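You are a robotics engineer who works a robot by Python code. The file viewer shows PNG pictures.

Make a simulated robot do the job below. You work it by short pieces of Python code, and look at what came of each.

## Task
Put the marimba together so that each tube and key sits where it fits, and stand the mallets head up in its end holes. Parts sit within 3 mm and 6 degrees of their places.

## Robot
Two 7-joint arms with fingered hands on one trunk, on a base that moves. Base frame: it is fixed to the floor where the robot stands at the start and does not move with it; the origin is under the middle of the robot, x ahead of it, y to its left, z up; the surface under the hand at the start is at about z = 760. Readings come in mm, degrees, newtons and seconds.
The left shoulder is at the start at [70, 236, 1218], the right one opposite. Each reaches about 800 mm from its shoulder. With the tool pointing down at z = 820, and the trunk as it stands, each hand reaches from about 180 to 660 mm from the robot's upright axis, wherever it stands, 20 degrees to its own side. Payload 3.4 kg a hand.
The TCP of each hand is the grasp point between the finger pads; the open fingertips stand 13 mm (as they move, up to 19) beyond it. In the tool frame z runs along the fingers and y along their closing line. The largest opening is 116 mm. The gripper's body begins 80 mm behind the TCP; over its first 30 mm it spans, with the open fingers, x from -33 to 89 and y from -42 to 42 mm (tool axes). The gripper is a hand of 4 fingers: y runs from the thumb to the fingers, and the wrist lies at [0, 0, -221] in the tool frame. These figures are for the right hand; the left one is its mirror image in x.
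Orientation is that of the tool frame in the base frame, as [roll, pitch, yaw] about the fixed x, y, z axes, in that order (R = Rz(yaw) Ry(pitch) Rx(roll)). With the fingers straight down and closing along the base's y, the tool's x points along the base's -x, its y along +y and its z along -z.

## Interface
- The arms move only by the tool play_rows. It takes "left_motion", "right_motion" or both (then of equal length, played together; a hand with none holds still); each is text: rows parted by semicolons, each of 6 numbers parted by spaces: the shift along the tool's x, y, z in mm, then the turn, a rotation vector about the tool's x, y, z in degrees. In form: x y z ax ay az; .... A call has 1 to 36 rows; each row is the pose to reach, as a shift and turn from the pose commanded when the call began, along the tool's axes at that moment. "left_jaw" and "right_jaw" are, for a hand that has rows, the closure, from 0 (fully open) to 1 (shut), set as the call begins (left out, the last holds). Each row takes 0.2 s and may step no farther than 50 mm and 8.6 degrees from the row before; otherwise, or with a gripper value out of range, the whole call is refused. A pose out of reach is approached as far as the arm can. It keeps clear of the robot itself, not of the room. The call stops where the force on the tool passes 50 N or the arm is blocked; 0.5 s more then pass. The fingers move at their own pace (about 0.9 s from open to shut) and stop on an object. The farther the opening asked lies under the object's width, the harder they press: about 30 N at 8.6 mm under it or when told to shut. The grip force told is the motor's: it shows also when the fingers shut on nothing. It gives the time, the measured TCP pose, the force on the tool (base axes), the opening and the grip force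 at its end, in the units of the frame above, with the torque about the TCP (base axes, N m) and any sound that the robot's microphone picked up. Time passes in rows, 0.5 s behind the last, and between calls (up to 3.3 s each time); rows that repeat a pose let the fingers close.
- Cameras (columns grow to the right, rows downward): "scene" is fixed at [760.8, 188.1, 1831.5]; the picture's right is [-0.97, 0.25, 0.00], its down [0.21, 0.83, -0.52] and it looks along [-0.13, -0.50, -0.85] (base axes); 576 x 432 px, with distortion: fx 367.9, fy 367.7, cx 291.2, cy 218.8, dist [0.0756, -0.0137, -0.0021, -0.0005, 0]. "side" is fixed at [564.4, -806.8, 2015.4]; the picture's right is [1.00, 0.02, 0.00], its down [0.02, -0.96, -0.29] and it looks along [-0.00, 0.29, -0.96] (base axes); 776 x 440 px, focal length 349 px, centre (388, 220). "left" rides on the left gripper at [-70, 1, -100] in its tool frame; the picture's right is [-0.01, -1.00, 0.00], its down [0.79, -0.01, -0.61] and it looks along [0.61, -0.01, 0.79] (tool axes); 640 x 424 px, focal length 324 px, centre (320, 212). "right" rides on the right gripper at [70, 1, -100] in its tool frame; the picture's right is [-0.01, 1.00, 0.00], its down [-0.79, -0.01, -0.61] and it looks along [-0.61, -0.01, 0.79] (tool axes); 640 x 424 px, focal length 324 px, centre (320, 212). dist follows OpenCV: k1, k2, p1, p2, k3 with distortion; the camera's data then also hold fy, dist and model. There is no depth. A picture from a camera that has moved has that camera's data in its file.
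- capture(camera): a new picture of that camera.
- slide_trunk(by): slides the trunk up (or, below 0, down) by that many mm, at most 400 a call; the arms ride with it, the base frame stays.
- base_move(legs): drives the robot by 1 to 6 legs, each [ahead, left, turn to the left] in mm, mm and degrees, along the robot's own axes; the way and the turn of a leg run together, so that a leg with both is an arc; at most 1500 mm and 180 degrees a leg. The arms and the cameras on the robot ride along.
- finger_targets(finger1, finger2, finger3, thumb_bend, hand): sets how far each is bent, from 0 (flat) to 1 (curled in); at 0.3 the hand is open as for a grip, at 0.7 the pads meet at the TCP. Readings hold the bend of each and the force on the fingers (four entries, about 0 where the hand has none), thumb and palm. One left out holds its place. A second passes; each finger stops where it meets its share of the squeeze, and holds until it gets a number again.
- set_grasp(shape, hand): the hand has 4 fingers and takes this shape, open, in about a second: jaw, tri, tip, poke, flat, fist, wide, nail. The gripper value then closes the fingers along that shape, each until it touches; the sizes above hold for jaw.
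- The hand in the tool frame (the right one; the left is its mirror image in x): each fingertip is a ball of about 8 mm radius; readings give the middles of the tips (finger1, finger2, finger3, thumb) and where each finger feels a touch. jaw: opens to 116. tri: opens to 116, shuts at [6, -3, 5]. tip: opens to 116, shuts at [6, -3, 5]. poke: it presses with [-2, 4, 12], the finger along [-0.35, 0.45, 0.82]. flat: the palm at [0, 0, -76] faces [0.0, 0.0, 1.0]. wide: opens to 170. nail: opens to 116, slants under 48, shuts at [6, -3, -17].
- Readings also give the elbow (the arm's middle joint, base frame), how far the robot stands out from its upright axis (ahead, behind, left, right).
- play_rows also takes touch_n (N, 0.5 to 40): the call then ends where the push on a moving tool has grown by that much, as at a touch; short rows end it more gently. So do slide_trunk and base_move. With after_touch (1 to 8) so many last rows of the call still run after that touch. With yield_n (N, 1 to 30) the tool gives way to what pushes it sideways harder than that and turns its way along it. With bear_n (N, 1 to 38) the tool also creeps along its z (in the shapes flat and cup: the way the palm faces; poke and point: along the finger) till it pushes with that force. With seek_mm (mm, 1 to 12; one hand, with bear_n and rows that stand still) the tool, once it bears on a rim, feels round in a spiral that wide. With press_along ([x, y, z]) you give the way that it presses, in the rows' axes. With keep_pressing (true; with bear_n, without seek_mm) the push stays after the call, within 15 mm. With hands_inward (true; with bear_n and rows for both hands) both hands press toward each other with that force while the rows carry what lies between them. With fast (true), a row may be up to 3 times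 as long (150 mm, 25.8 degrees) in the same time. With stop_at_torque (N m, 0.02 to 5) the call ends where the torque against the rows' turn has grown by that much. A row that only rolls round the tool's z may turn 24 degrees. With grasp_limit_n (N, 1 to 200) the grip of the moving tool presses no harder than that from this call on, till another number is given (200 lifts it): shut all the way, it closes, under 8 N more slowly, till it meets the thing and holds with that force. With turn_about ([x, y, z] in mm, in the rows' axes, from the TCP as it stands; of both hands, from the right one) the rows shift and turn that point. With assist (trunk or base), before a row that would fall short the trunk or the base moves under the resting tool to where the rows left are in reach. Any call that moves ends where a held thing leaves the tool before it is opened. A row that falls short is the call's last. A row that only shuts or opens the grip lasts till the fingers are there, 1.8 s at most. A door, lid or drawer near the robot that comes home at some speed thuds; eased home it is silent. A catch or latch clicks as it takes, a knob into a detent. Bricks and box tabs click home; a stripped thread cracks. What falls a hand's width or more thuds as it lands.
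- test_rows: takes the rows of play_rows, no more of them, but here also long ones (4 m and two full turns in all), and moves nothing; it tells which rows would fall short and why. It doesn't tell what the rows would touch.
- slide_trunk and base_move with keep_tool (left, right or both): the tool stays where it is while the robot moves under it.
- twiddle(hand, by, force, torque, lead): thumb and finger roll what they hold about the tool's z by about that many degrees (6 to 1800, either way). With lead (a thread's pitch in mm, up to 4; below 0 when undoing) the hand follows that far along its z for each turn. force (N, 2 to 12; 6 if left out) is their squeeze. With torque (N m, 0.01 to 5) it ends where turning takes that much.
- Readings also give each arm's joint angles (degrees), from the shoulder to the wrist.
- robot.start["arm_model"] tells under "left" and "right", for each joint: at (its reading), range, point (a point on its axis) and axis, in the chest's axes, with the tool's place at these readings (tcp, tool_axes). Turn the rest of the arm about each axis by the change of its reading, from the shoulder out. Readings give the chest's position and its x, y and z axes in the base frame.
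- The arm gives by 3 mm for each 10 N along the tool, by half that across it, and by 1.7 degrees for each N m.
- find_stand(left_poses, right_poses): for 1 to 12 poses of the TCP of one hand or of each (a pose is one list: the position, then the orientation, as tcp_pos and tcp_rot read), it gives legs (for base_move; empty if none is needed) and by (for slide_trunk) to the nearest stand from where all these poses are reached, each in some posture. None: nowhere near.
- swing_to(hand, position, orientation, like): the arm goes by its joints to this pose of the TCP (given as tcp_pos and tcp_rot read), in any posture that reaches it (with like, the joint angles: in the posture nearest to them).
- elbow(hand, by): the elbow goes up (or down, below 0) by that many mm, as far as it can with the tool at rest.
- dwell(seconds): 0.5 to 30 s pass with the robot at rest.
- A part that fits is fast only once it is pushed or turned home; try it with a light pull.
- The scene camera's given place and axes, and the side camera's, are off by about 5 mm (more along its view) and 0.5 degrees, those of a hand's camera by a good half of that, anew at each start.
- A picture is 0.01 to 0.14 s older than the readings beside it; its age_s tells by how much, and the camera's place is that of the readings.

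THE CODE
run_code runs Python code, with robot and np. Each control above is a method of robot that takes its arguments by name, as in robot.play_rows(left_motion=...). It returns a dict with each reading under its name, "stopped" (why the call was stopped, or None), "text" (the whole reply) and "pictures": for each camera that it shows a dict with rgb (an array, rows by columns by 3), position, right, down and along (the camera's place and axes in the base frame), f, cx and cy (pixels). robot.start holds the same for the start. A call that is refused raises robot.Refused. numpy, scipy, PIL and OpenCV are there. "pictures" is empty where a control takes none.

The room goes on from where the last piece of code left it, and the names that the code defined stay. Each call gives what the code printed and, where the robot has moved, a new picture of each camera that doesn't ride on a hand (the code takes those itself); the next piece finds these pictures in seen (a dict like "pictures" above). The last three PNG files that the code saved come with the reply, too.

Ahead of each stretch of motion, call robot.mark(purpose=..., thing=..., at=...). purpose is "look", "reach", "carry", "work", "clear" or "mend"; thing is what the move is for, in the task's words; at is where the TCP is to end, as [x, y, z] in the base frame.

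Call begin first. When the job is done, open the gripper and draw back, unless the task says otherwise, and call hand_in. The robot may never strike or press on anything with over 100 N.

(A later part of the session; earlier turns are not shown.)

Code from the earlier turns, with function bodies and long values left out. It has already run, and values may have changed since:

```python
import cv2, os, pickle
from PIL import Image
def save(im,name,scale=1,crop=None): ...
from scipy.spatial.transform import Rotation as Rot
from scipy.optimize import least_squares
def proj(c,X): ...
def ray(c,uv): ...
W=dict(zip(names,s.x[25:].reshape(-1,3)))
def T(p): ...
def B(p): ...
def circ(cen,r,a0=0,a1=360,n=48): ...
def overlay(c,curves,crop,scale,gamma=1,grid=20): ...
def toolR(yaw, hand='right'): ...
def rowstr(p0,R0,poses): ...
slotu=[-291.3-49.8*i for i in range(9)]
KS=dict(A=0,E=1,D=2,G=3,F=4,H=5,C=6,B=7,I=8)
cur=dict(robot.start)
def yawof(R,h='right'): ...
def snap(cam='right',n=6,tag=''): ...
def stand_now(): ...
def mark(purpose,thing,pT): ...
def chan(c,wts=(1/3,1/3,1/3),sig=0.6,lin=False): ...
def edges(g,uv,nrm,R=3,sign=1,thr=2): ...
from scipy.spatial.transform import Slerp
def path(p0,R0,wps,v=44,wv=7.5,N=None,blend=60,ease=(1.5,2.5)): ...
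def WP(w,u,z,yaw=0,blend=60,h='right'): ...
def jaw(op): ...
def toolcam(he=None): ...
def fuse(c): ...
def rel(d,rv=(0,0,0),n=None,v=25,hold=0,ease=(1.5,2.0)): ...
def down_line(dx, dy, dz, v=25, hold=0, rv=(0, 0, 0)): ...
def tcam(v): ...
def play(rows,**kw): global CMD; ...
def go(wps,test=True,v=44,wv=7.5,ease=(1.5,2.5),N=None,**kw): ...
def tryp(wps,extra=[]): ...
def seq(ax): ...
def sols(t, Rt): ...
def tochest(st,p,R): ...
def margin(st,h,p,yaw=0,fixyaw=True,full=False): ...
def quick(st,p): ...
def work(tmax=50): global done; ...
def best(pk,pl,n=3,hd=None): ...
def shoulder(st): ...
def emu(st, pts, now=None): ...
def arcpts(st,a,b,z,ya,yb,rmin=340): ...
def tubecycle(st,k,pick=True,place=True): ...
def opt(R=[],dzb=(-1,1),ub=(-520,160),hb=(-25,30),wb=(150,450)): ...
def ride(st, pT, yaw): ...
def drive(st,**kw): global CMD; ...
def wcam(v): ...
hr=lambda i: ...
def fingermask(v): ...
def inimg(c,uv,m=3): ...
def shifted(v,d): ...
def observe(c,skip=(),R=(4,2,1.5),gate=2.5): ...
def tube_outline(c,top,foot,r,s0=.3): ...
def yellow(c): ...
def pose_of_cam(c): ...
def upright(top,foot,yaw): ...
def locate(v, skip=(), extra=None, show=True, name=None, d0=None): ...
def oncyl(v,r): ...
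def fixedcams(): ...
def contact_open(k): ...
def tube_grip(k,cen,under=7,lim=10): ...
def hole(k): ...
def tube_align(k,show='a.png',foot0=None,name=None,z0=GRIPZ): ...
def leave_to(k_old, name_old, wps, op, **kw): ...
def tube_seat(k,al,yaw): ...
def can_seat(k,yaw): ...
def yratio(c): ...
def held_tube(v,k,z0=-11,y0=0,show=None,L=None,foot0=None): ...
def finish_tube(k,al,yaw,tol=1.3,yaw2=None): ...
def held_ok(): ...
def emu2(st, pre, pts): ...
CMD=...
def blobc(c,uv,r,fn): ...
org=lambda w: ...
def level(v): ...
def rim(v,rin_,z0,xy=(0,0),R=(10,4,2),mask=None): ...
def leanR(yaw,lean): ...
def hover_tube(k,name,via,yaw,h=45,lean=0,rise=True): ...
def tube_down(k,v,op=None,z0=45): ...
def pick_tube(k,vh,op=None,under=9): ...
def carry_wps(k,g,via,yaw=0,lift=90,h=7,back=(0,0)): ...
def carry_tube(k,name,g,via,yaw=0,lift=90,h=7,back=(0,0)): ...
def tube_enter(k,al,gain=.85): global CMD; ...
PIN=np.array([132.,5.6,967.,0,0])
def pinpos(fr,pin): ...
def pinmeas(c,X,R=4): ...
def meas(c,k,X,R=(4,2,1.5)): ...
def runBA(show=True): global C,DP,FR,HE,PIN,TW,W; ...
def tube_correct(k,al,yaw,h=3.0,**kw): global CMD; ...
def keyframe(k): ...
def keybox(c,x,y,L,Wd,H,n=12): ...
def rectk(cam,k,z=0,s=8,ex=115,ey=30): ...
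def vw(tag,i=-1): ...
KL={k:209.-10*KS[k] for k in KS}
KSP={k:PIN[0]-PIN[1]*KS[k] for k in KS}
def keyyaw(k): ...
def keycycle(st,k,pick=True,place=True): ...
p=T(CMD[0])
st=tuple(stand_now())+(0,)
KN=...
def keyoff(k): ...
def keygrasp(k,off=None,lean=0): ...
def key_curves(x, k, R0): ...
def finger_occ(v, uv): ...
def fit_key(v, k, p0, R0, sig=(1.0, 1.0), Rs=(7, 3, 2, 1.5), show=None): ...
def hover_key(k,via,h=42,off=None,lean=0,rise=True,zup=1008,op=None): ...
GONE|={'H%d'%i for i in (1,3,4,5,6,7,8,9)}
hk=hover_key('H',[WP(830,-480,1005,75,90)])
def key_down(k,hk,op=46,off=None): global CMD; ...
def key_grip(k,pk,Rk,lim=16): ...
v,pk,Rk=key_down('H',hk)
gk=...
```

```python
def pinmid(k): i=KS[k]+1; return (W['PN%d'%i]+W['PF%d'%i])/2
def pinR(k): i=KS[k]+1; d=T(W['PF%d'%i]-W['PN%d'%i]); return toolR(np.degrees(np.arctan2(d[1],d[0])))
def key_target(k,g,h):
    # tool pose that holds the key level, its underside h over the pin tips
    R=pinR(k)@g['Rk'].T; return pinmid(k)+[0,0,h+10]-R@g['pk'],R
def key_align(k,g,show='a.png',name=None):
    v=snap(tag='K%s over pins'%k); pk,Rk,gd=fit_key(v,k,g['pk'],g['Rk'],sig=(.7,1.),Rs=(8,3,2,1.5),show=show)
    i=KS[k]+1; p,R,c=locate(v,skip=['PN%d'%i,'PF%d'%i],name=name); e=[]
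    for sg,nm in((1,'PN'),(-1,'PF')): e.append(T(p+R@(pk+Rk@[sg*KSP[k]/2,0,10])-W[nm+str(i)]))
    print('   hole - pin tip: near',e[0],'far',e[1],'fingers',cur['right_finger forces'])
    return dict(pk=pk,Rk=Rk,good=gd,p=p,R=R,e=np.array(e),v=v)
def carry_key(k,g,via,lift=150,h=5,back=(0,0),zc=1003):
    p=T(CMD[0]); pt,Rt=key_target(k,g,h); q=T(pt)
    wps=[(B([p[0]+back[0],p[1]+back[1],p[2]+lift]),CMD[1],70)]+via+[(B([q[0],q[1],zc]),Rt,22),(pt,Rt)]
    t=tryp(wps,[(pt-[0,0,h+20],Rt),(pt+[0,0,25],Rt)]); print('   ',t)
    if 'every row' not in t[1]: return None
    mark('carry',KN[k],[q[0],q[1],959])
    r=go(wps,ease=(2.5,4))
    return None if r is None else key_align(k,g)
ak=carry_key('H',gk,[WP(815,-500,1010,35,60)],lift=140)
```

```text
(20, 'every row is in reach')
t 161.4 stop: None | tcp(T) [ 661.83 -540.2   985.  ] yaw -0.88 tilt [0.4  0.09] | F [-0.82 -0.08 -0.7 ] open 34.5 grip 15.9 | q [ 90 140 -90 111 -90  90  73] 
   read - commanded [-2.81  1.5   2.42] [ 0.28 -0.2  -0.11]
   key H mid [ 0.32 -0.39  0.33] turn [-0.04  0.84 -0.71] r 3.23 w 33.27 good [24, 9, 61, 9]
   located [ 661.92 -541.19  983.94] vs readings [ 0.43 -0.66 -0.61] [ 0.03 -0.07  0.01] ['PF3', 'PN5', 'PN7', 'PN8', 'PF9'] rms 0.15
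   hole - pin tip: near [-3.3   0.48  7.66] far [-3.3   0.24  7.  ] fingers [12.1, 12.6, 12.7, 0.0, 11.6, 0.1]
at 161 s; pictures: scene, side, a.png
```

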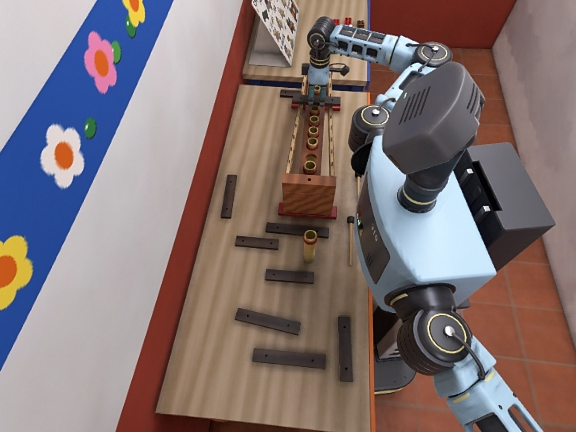

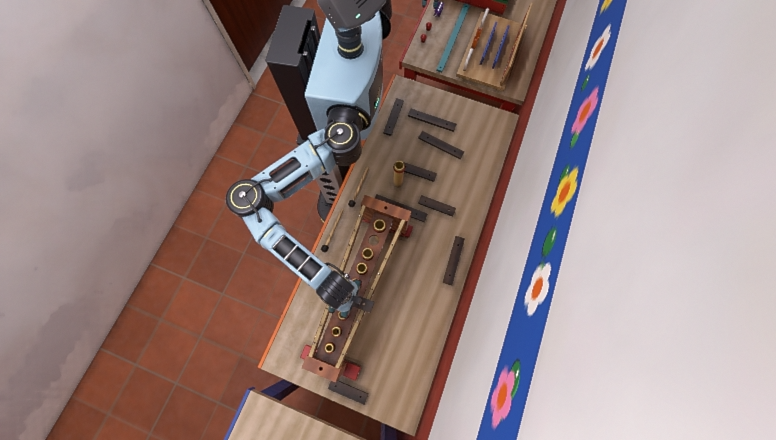

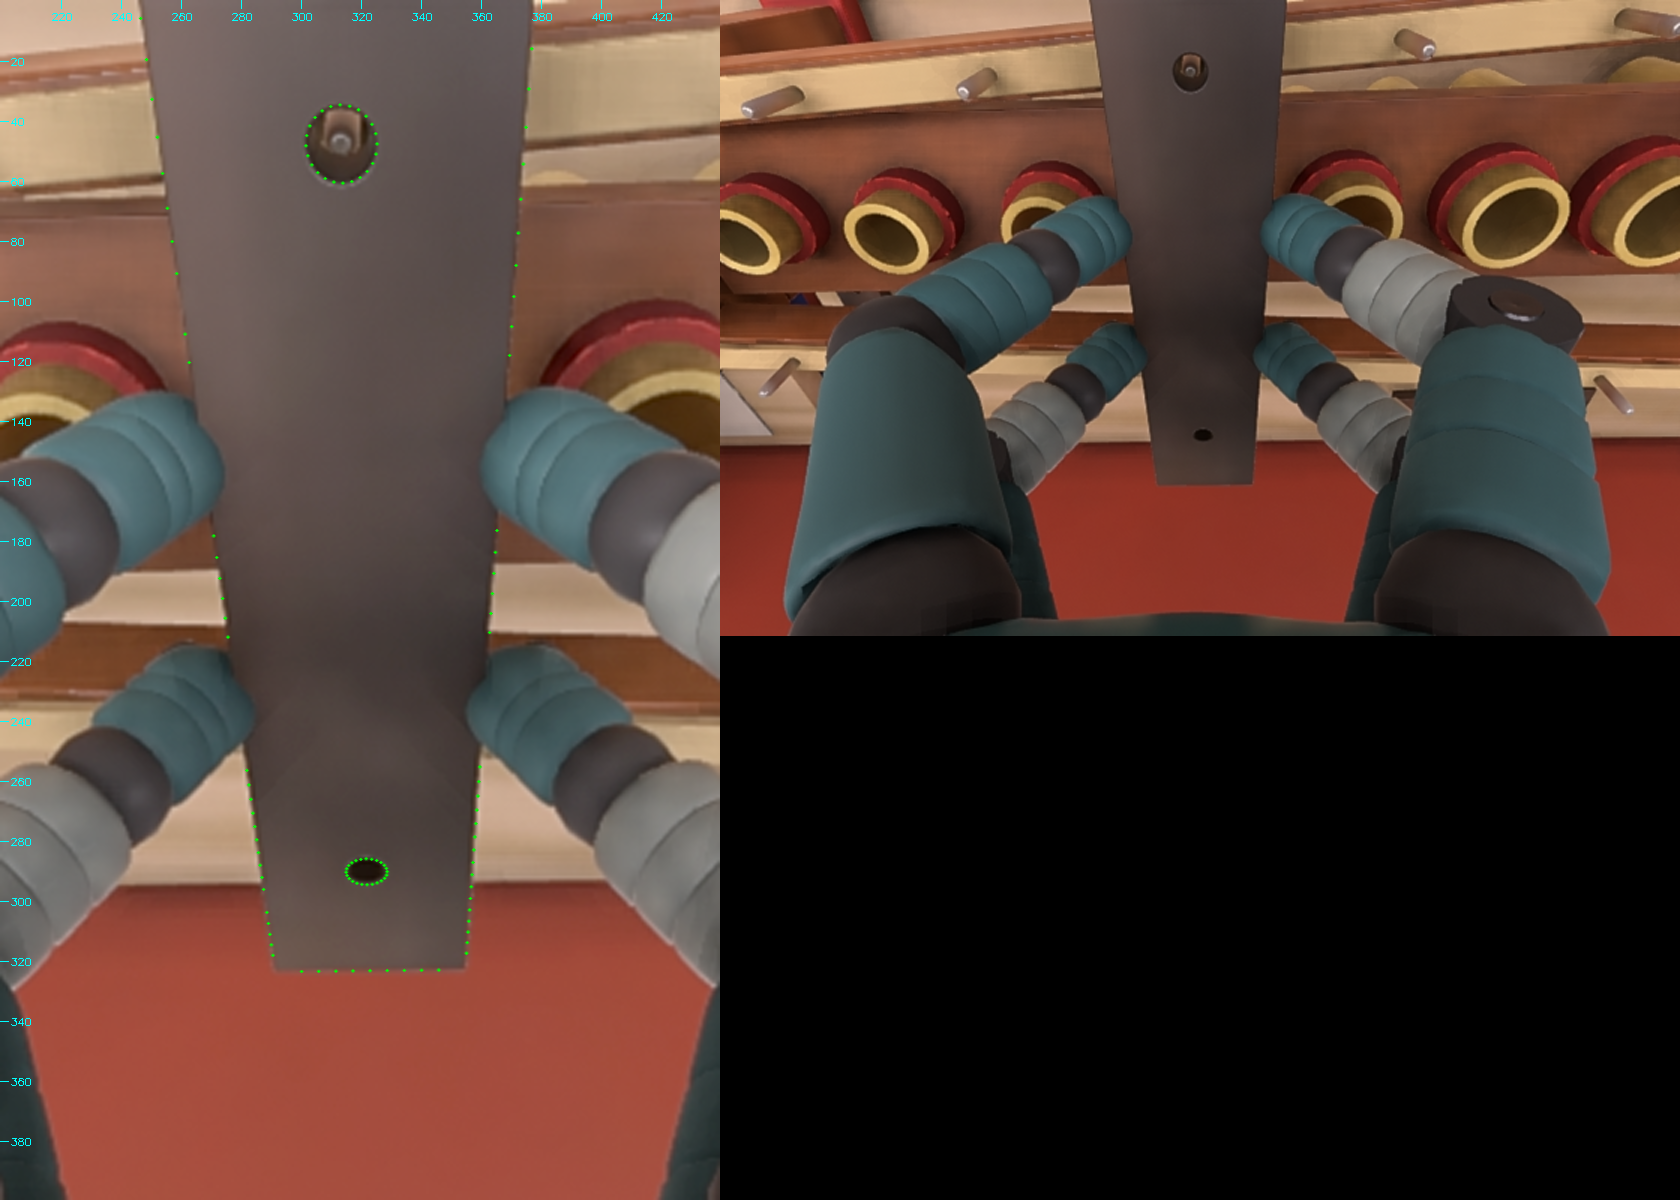

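```python
def key_align(k,g,show='a.png',name=None):
    v=snap(tag='K%s over pins'%k); pk,Rk,gd=fit_key(v,k,g['pk'],g['Rk'],sig=(.3,.12),Rs=(8,3,2,1.5),show=show)
    i=KS[k]+1; p,R,c=locate(v,skip=['PN%d'%i,'PF%d'%i],name=name); e=[]
    for sg,nm in((1,'PN'),(-1,'PF')): e.append(T(p+R@(pk+Rk@[sg*KSP[k]/2,0,10])-W[nm+str(i)]))
    print('   hole - pin tip: near',e[0],'far',e[1],'fingers',cur['right_finger forces'])
    return dict(pk=pk,Rk=Rk,good=gd,p=p,R=R,e=np.array(e),v=v)
def key_correct(k,ak,h=2.2):
    global CMD
    lag=CMD[0]-ak['p']; CMD=[ak['p']+.25*np.clip(lag,-2,2),ak['R']]
    pt,Rt=key_target(k,ak,h)
    play(rowstr(CMD[0],CMD[1],[(pt,Rt)]*2))
    return key_align(k,ak)
ak=key_align('H',gk)
ak=key_correct('H',ak)
```

```text
key H mid [ 0.31 -0.4   0.37] turn [-0.15  0.82 -0.7 ] r 3.23 w 33.29 good [24, 9, 61, 9]
   located [ 661.91 -541.2   983.95] vs readings [ 0.43 -0.66 -0.61] [ 0.03 -0.07  0.01] ['PF3', 'PN5', 'PN7', 'PN8', 'PF9'] rms 0.16
   hole - pin tip: near [-3.28  0.5   7.6 ] far [-3.29  0.25  6.99] fingers [12.1, 12.6, 12.7, 0.0, 11.6, 0.1]
t 162.0 stop: None | tcp(T) [ 666.27 -540.42  979.  ] yaw -0.98 tilt [ 0.49 -0.41] | F [-0.23 -0.83 -0.4 ] open 34.5 grip 16.0 | q [ 90 139 -91 111 -90  89  74] 
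   read - commanded [1.12 1.1  0.16] [-0.26  0.33 -0.29]
   key H mid [ 0.26 -0.41  0.46] turn [-0.14  0.84 -0.7 ] r 3.20 w 33.34 good [24, 13, 59, 9]
   located [ 665.84 -541.22  978.21] vs readings [-0.55  0.13 -0.29] [ 0.03 -0.02  0.07] ['PF3', 'PN5', 'PN7', 'PF9'] rms 0.06
   hole - pin tip: near [0.67 0.38 1.86] far [0.67 0.12 1.09] fingers [12.0, 12.5, 12.8, 0.0, 11.7, 0.0]
at 162 s; pictures: scene, side, a.png
```

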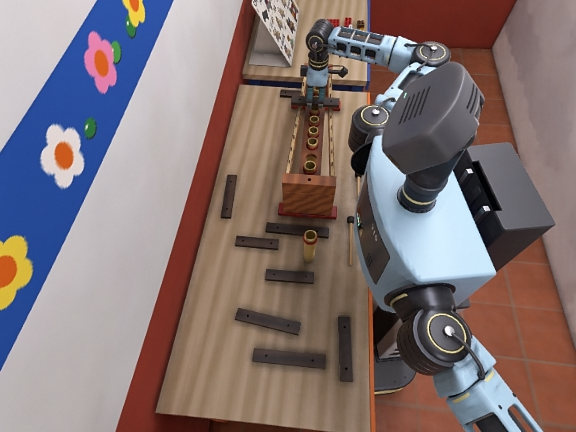

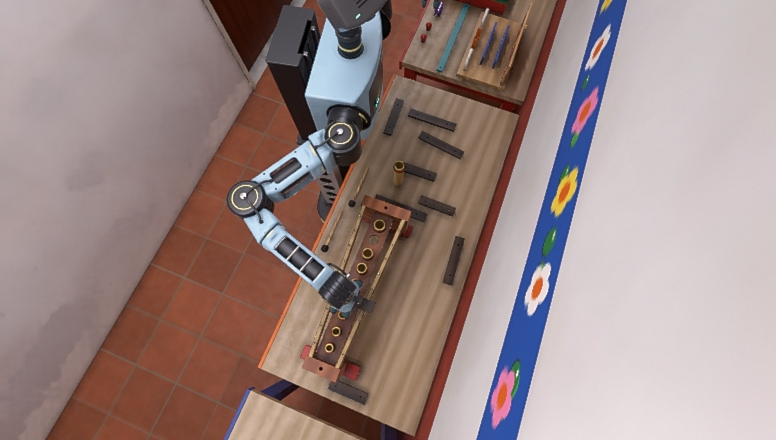

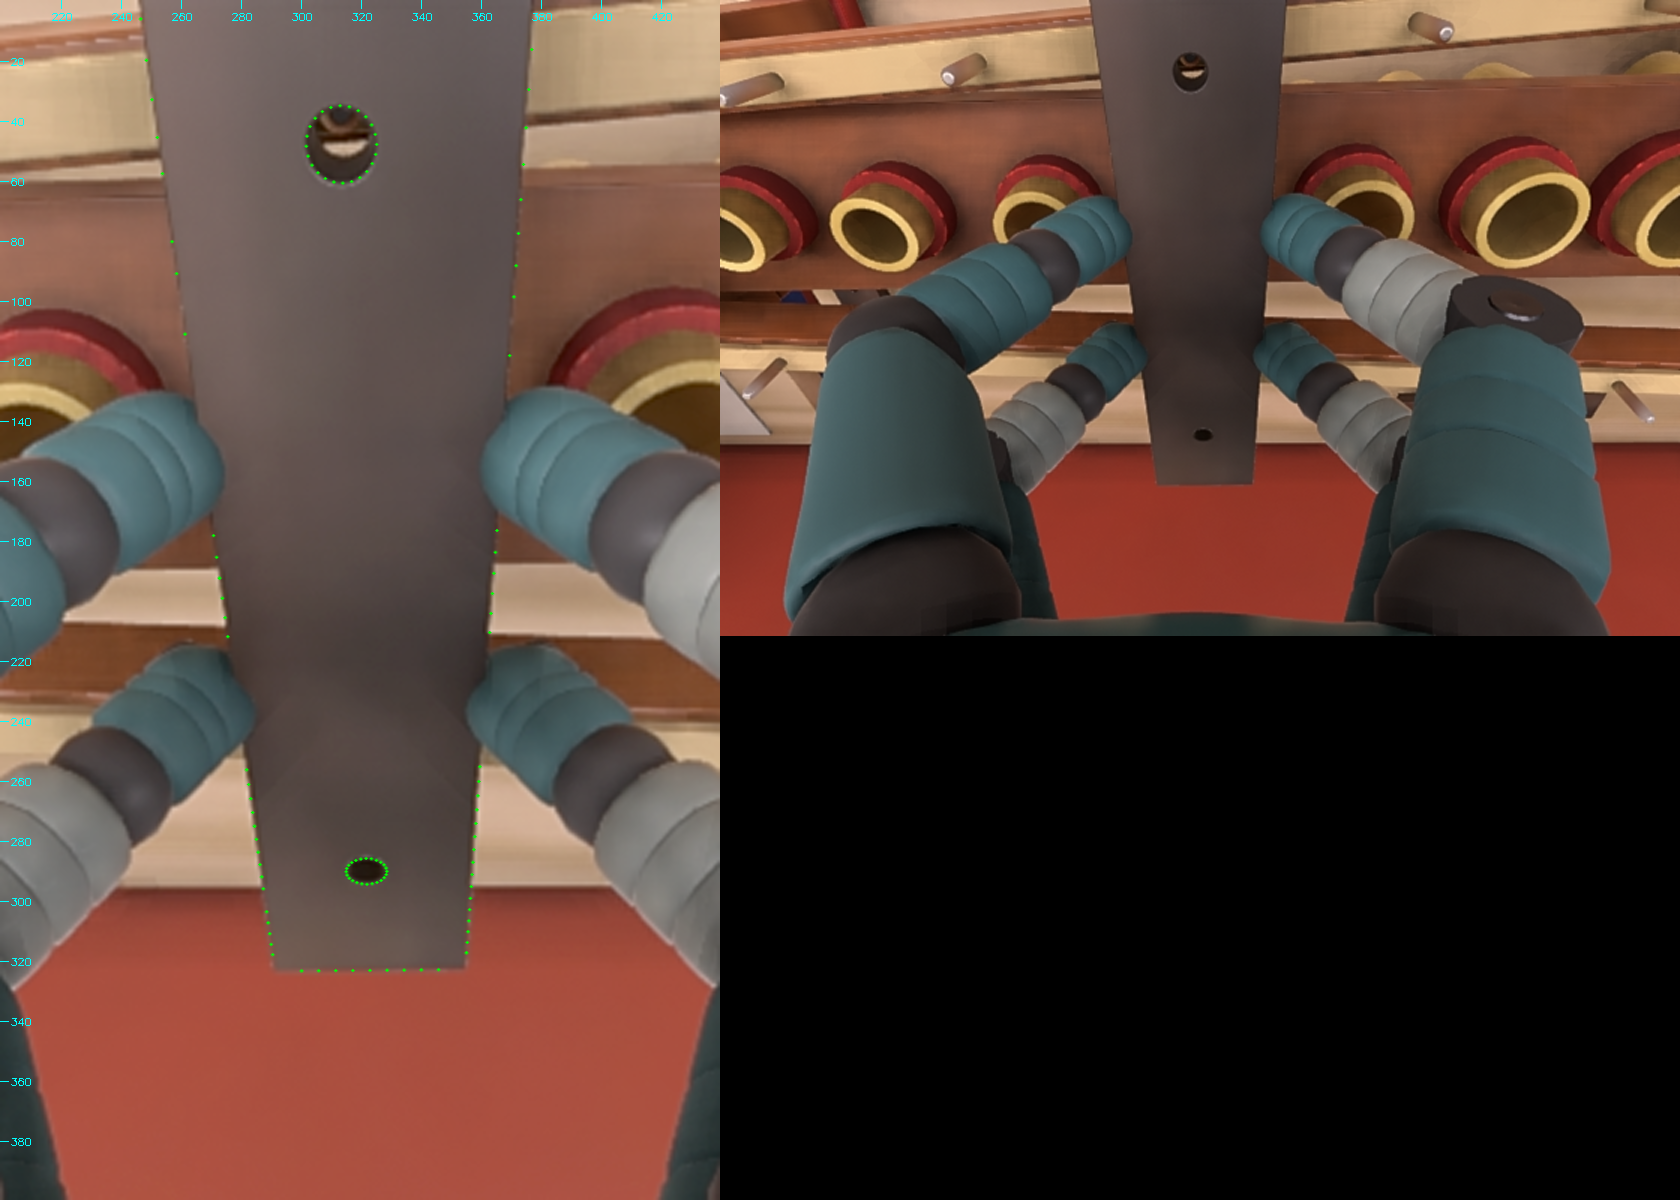

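```python
def key_lower(k,ak,stop=-2.5,gain=.85):
    # stop: height over the seat at which the rows end
    global CMD
    CMD=[ak['p'],ak['R']]; e=ak['e']; h=e[:,2].mean(); pt,Rt=key_target(k,ak,h)
    d=gain*(pt-ak['p']); d[2]=0; Rm=Slerp([0,1],Rot.from_matrix([ak['R'],Rt]))(gain).as_matrix()
    tot=h+19-stop; zs=[h*.25,h+.5]+list(np.linspace(h+4,tot,max(2,int(np.ceil((tot-h-4)/4.5))+1)))
    r=play(rowstr(CMD[0],CMD[1],[(CMD[0]+d+[0,0,-z],Rm) for z in zs]),touch_n=3)
    v=snap(tag='K%s down'%k); pk,Rk,gd=fit_key(v,k,ak['pk'],ak['Rk'],sig=(.5,.5),Rs=(6,3,2,1.5),show='a.png')
    i=KS[k]+1; p,R,c=locate(v,skip=['PN%d'%i,'PF%d'%i])
    e=np.array([T(p+R@(pk+Rk@[sg*KSP[k]/2,0,10])-W[nm+str(i)]) for sg,nm in((1,'PN'),(-1,'PF'))]); print('   hole - pin tip',e[0],e[1],'moment',cur['right_moment'])
    CMD=[p,R]; return e
e=key_lower('H',ak)
```

```text
t 164.0 stop: stopped in row 7 (right hand): the force on the tool changed by as much as was asked; the commanded pose now lies on the row's line, as far along as the tool got | tcp(T) [ 666.79 -541.29  963.2 ] yaw -0.98 tilt [ 0.69 -0.31] | F [ 0.23 -0.34  0.4 ] open 34.3 grip 15.6 | q [ 89 139 -93 111 -91  86  73] 
   (wanted [ 665.2  -541.46  955.23] )
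    ["stopped in row 7 (right hand): the force on the tool changed by as much as was asked; the commanded pose now lies on the row's line, as far along as the tool got"]
   key H mid [ 0.04 -0.31  1.01] turn [-0.09  0.88 -0.54] r 3.27 w 33.46 good [24, 12, 43, 8]
   located [ 665.88 -541.65  962.9 ] vs readings [-0.58 -0.2  -0.18] [-0.01 -0.    0.04] ['PN5', 'PN7'] rms 0.02
   hole - pin tip [  0.99   0.2  -14.23] [  0.98  -0.36 -14.55] moment [0.01, 0.1, 0.0]
at 164 s; pictures: scene, side, a.png
```

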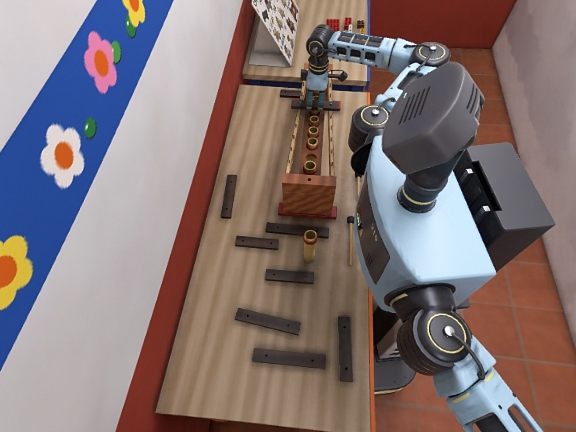

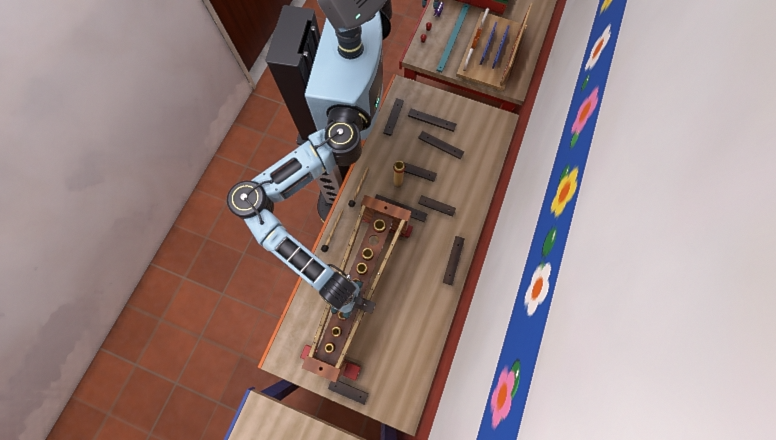

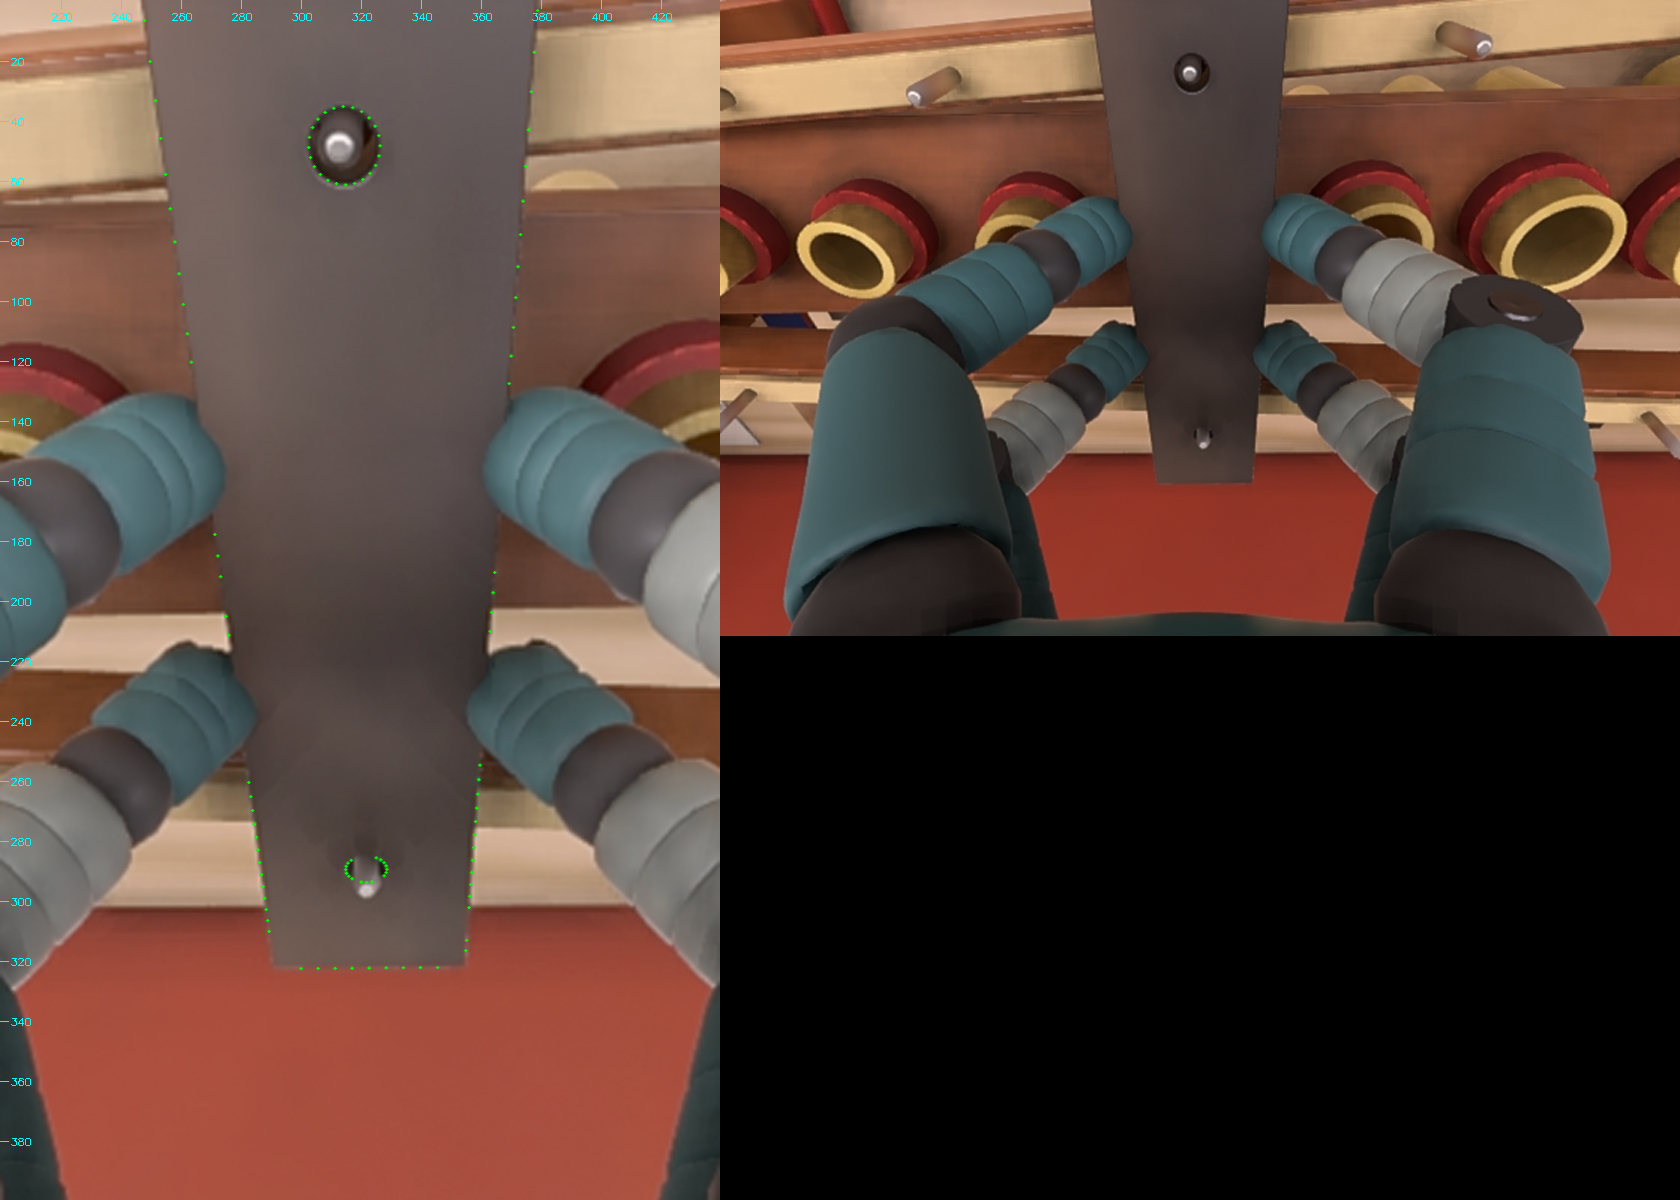

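```python
def key_release(k,g,op=44):
    p=T(CMD[0]); mark('clear',KN[k],p)
    r=play('0 0 0 0 0 0',right_jaw=jaw(op))
    v=snap(tag='K%s let go'%k); pk,Rk,gd=fit_key(v,k,g['pk'],g['Rk'],sig=(.5,.5),Rs=(8,3,2,1.5),show='a.png')
    i=KS[k]+1; p,R,c=locate(v,skip=['PN%d'%i,'PF%d'%i])
    e=np.array([T(p+R@(pk+Rk@[sg*KSP[k]/2,0,10])-W[nm+str(i)]) for sg,nm in((1,'PN'),(-1,'PF'))]); print('   released: hole - pin tip',e[0],e[1],cur['right_finger forces'])
    return v,c
v,c=key_release('H',ak)
cv=[]
for nm in['PN5','PN7']:
    for dz in(-14,-19): cv.append(circ(W[nm]+[0,0,dz],2,n=12))
Image.fromarray(np.hstack([overlay(c,cv,(100,20,200,90),8),overlay(c,cv,(440,0,540,70),8)])).save('b.png')
```

```text
t 165.1 stop: None | tcp(T) [ 666.79 -541.29  963.3 ] yaw -0.88 tilt [ 0.89 -0.41] | F [ 0.44 -0.05  0.1 ] open 43.2 grip 0.1 | q [ 89 139 -93 111 -91  85  73] 
   read - commanded [0.91 0.36 0.4 ] [-0.15 -0.2  -0.05]
   key H mid [ 0.   -0.16  1.46] turn [-0.15  0.86 -0.43] r 3.29 w 33.62 good [24, 13, 61, 9]
   located [ 665.82 -541.66  963.11] vs readings [-0.67 -0.18 -0.12] [ 0. -0. -0.] ['PN5', 'PN7'] rms 0.00
   released: hole - pin tip [  1.01   0.43 -14.63] [  1.01  -0.32 -14.62] [0.0, 0.0, 0.0, 0.1, 0.1, 0.0]
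at 165 s; pictures: scene, side, a.png, b.png
```

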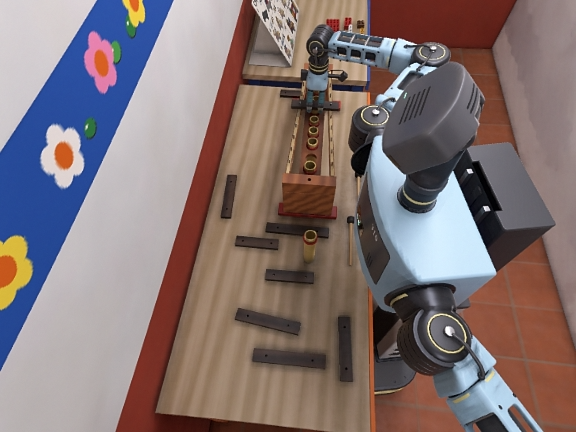

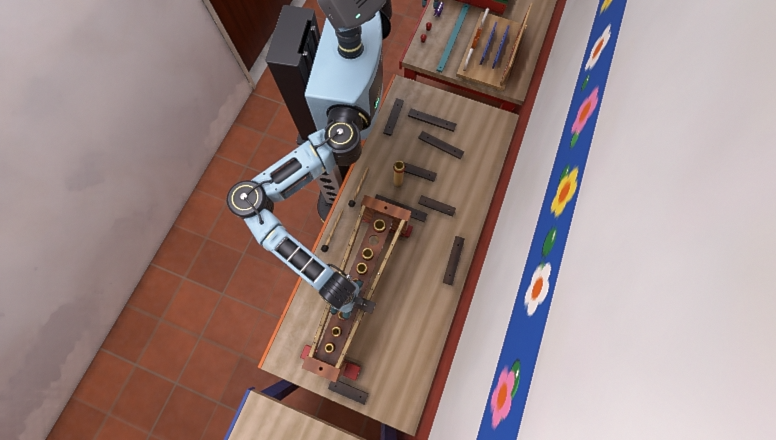

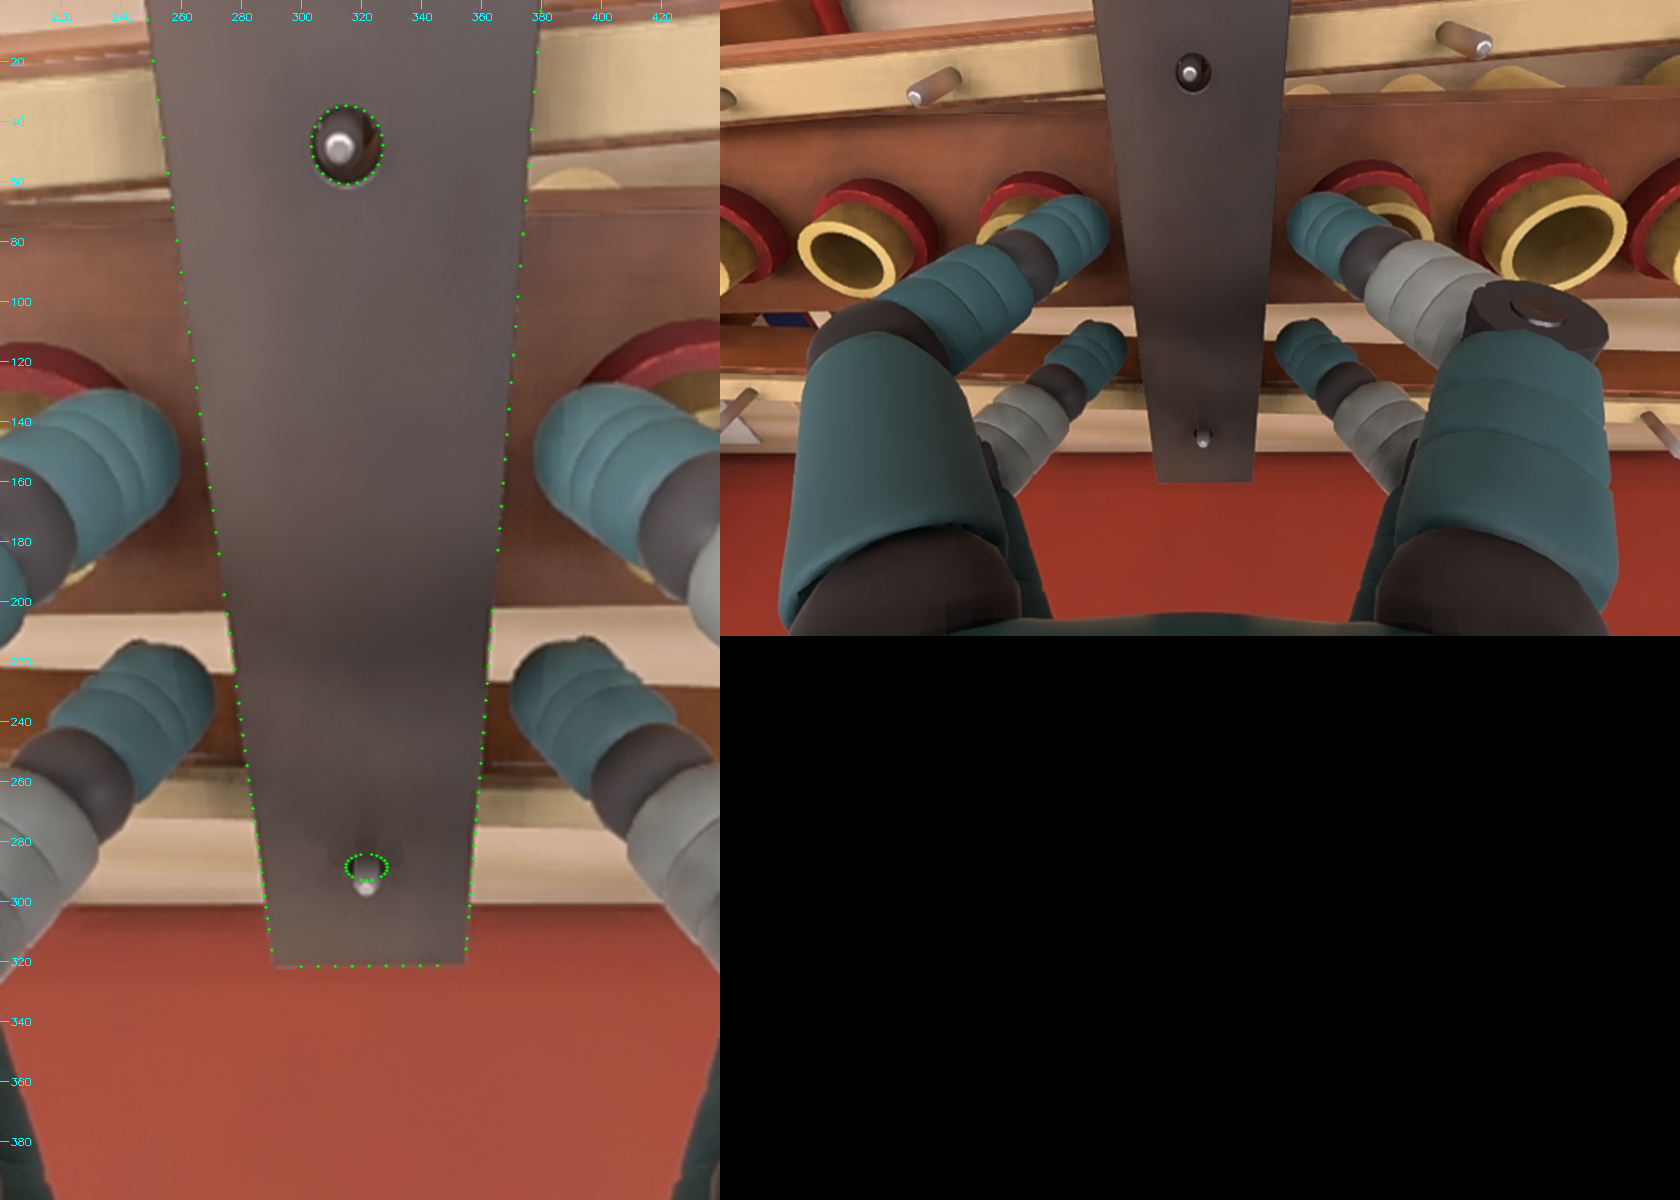

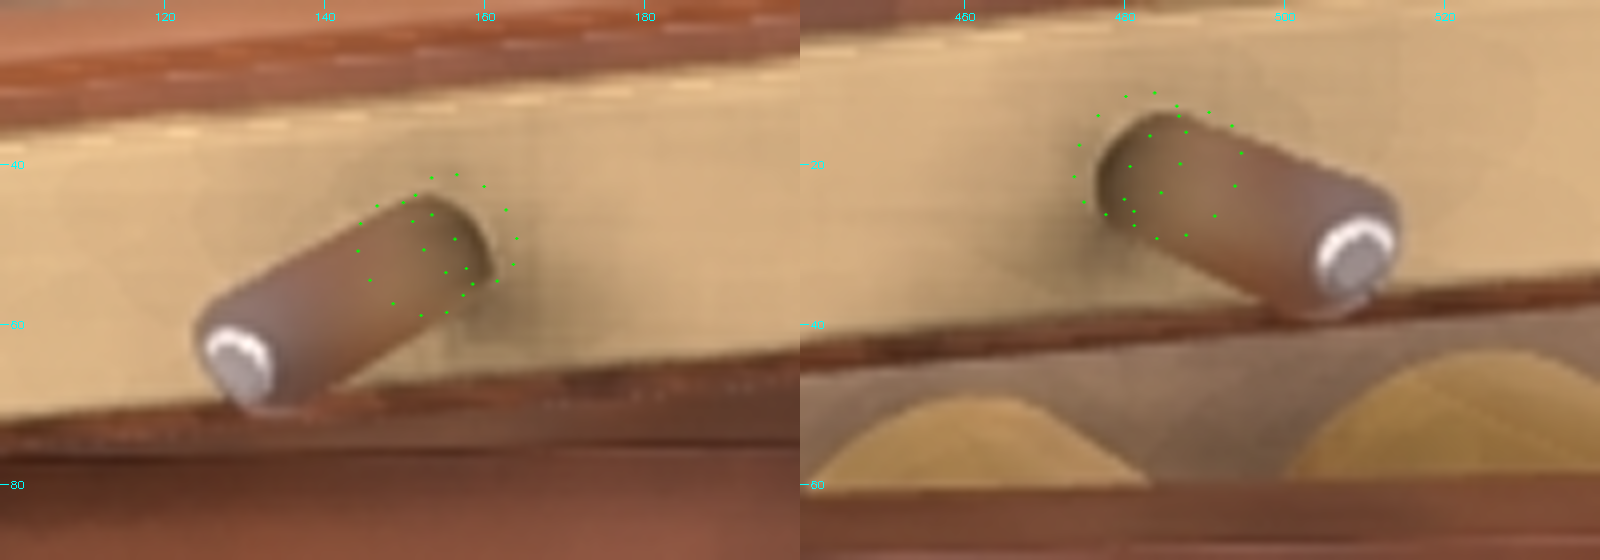

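```python
names=['WP','path','rowstr','jaw','play','go','tryp','mark','snap','save','zoom','overlay','locate','hover_key','key_down','key_grip','carry_key','key_correct','key_lower','key_release','keyframe','keyyaw','keyoff','fit_key','key_align','key_target','keycycle','emu2','drive','ride','stand_now','base_clear']
print(KS,KN,KL,KSP); print({k:(T(keyframe(k)[0]),keyyaw(k)) for k in KS}); print(GONE)
F=fixedcams(); save(F['scene']['rgb'],'a.png',2); save(F['side']['rgb'],'b.png',2)
```

```text
{'A': 0, 'E': 1, 'D': 2, 'G': 3, 'F': 4, 'H': 5, 'C': 6, 'B': 7, 'I': 8} {'A': 'first key', 'E': 'second key', 'D': 'third key', 'G': 'fourth key', 'F': 'fifth key', 'H': 'sixth key', 'C': 'seventh key', 'B': 'eighth key', 'I': 'ninth key'} {'A': 209.0, 'E': 199.0, 'D': 189.0, 'G': 179.0, 'F': 169.0, 'H': 159.0, 'C': 149.0, 'B': 139.0, 'I': 129.0} {'A': np.float64(131.83089531248353), 'E': np.float64(126.33492940673841), 'D': np.float64(120.83896350099329), 'G': np.float64(115.34299759524816), 'F': np.float64(109.84703168950304), 'H': np.float64(104.35106578375792), 'C': np.float64(98.8550998780128), 'B': np.float64(93.35913397226767), 'I': np.float64(87.86316806652255)}
{'A': (array([ 693.63, -158.5 ,  771.89]), np.float64(-1.4847535974255637)), 'E': (array([683.82, 245.07, 771.89]), np.float64(-0.5126388088890999)), 'D': (array([754.65, 149.87, 771.9 ]), np.float64(-8.844058551931298)), 'G': (array([ 944.21, -276.66,  771.87]), np.float64(92.86254696326348)), 'F': (array([531.67, 203.45, 771.9 ]), np.float64(92.67491282951099)), 'H': (array([ 834.54, -458.48,  771.93]), np.float64(87.83977902286014)), 'C': (array([704.07,   6.62, 771.92]), np.float64(0.36414149703970206)), 'B': (array([ 820.8 , -100.69,  771.89]), np.float64(-1.1467350609105618)), 'I': (array([ 753.02, -811.42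,  771.92]), np.float64(-0.6134155342524698))}
{'H1', 'H5', 'T3', 'H4', 'T8', 'H8', 'H3', 'H6', 'H7', 'T1', 'T5', 'T6', 'T2', 'T9', 'T4', 'H9', 'KH'}
at 165 s; pictures: a.png, b.png
```

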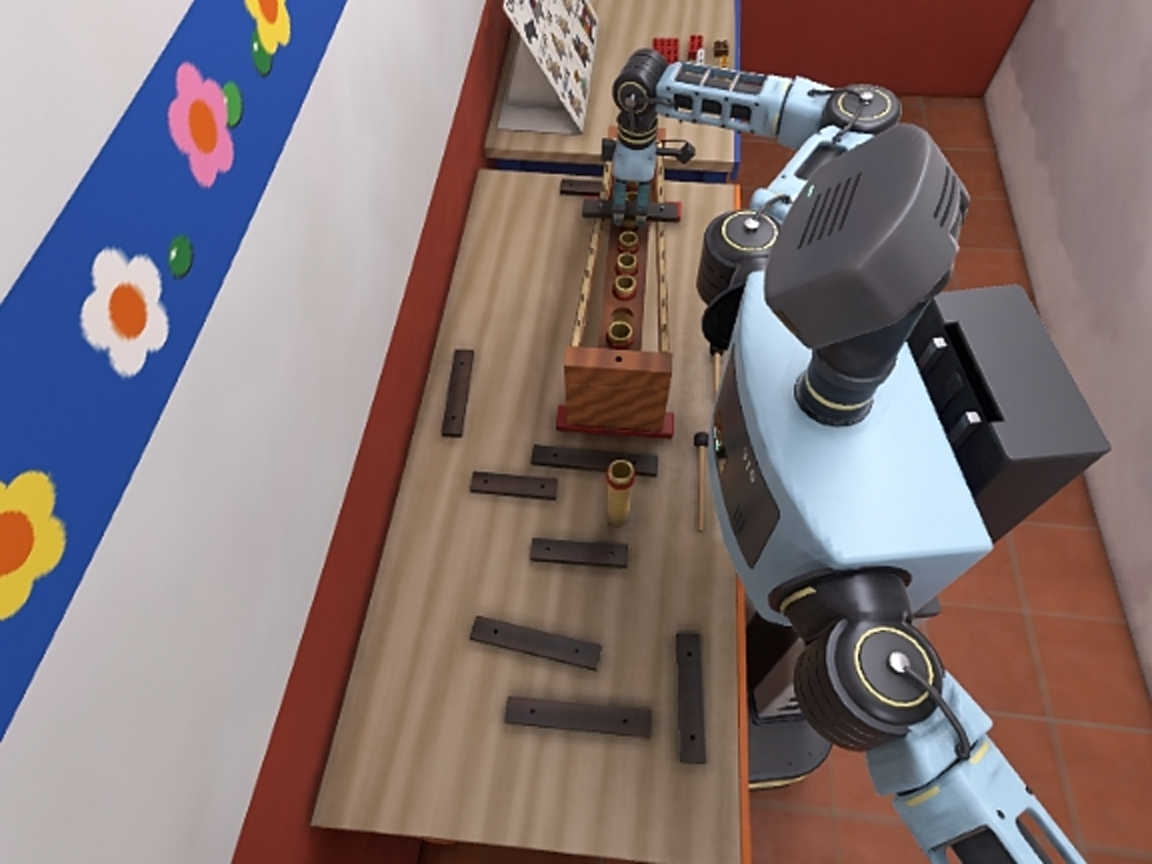

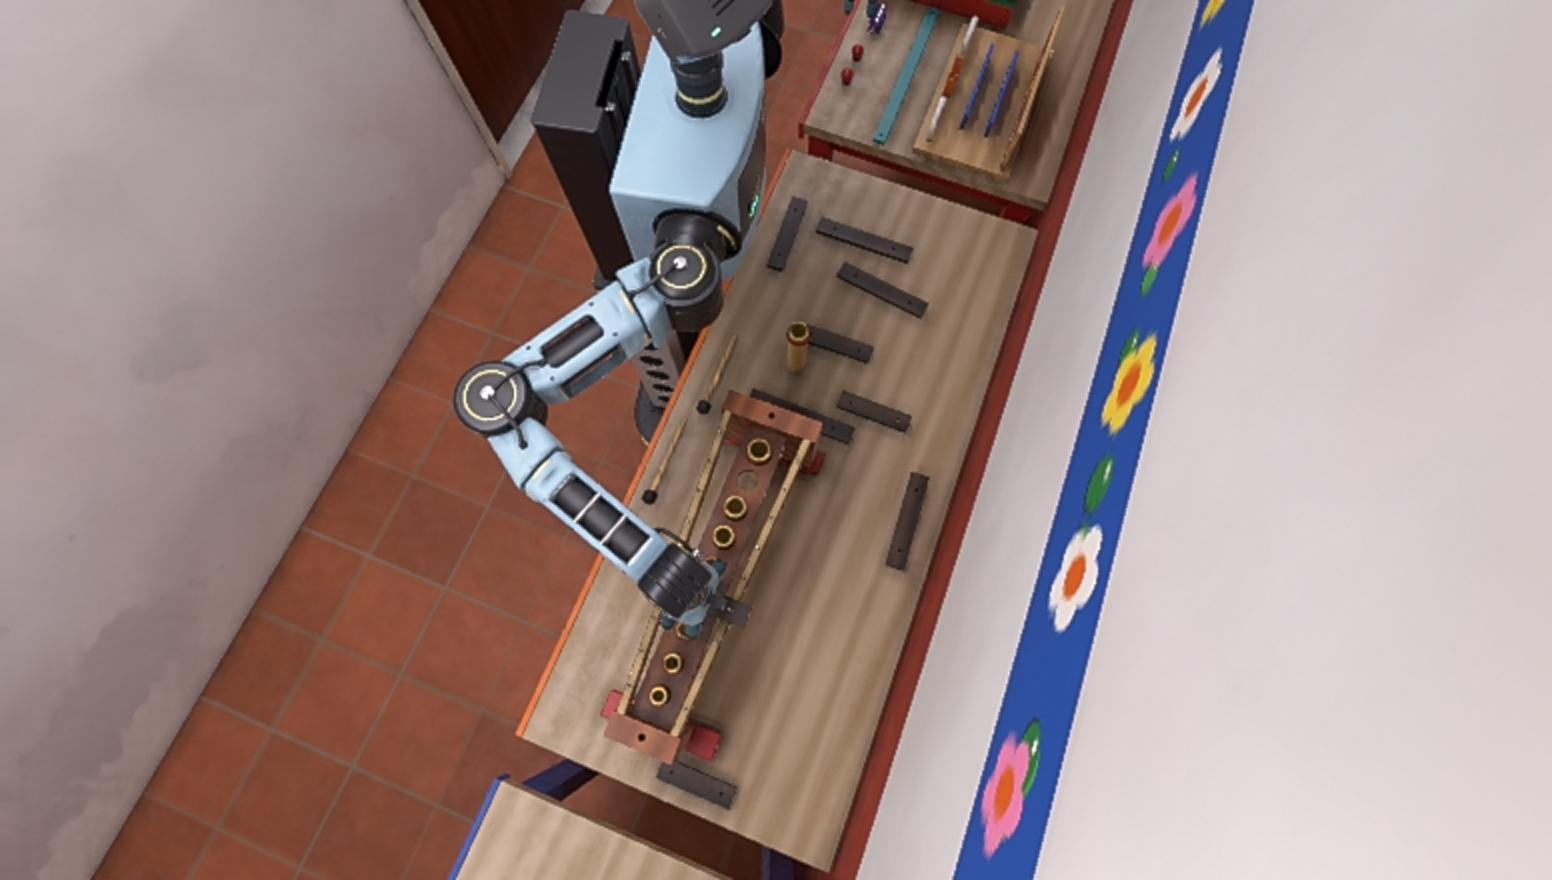

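```python
pg,Rg=keygrasp('G',None,2); q=T(pg); print(q)
via=[WP(800,-420,1012,45,90),(B([q[0]-25,q[1]-10,960]),leanR(88,2),60)]
p=T(CMD[0])
wps=[(B([p[0],p[1],1012]),CMD[1],45)]+via+[(B([q[0],q[1],q[2]+42+70]),Rg,50),(B([q[0],q[1],q[2]+42]),Rg)]
t=tryp(wps,[(pg,Rg)]); print(t)
Pp=path(CMD[0],CMD[1],wps); print(np.array([np.r_[T(a),yawof(b)] for a,b in Pp]).round(0))
```

```text
[ 944.3  -278.33  771.87]
(20, 'every row is in reach')
[[ 666. -541.  977.   -1.]
 [ 682. -527. 1008.    0.]
 [ 692. -518. 1011.    8.]
 [ 712. -500. 1012.   15.]
 [ 733. -481. 1012.   22.]
 [ 754. -462. 1011.   29.]
 [ 774. -442. 1010.   36.]
 [ 794. -422. 1006.   44.]
 [ 815. -401. 1002.   51.]
 [ 836. -380.  995.   58.]
 [ 856. -358.  987.   65.]
 [ 876. -336.  979.   72.]
 [ 894. -316.  970.   80.]
 [ 908. -302.  959.   87.]
 [ 929. -285.  930.   90.]
 [ 940. -280.  890.   93.]
 [ 944. -278.  848.   93.]
 [ 944. -278.  822.   93.]
 [ 944. -278.  814.   93.]]
at 165 s; pictures: scene, side
```

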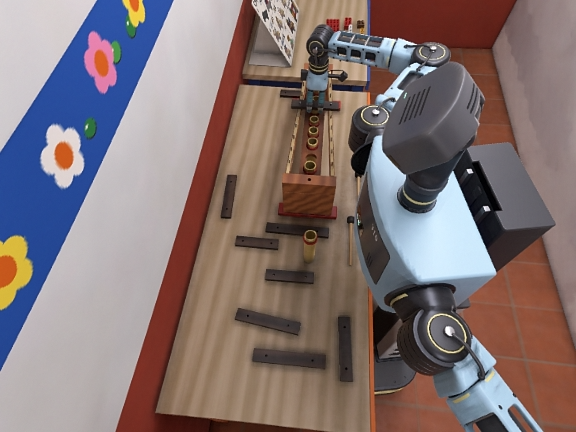

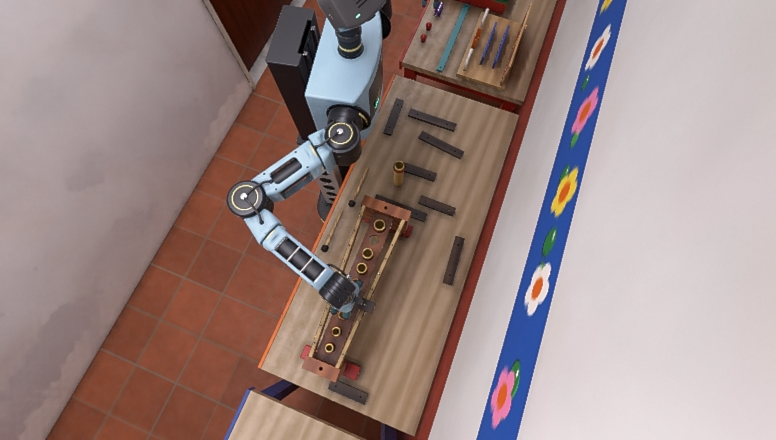

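```python
hk=hover_key('G',via,lean=2)
```

```text
t 170.1 stop: None | tcp(T) [ 944.47 -276.28  815.1 ] yaw 93.12 tilt [2.09 0.21] | F [ 0.13 -0.06  0.4 ] open 44.0 grip 0.1 | q [ 70  69 -95  90 -98  65  31] 
   read - commanded [0.17 2.06 1.23] [ 0.2  -0.09  0.26]
   located [ 944.61 -276.8   814.49] vs readings [ 0.12 -0.86 -0.02] [0.   0.   0.05] ['KB1', 'KG2'] rms 0.15
   key G mid [-0.65  2.13 42.82] turn [-2.06  0.09  0.45] r 3.09 w 33.69 good [19, 24, 83, 9]
   map [-0.14  1.93 42.58] elbow [ 689.46 -406.54 1163.3 ]
at 170 s; pictures: scene, side, a.png
```

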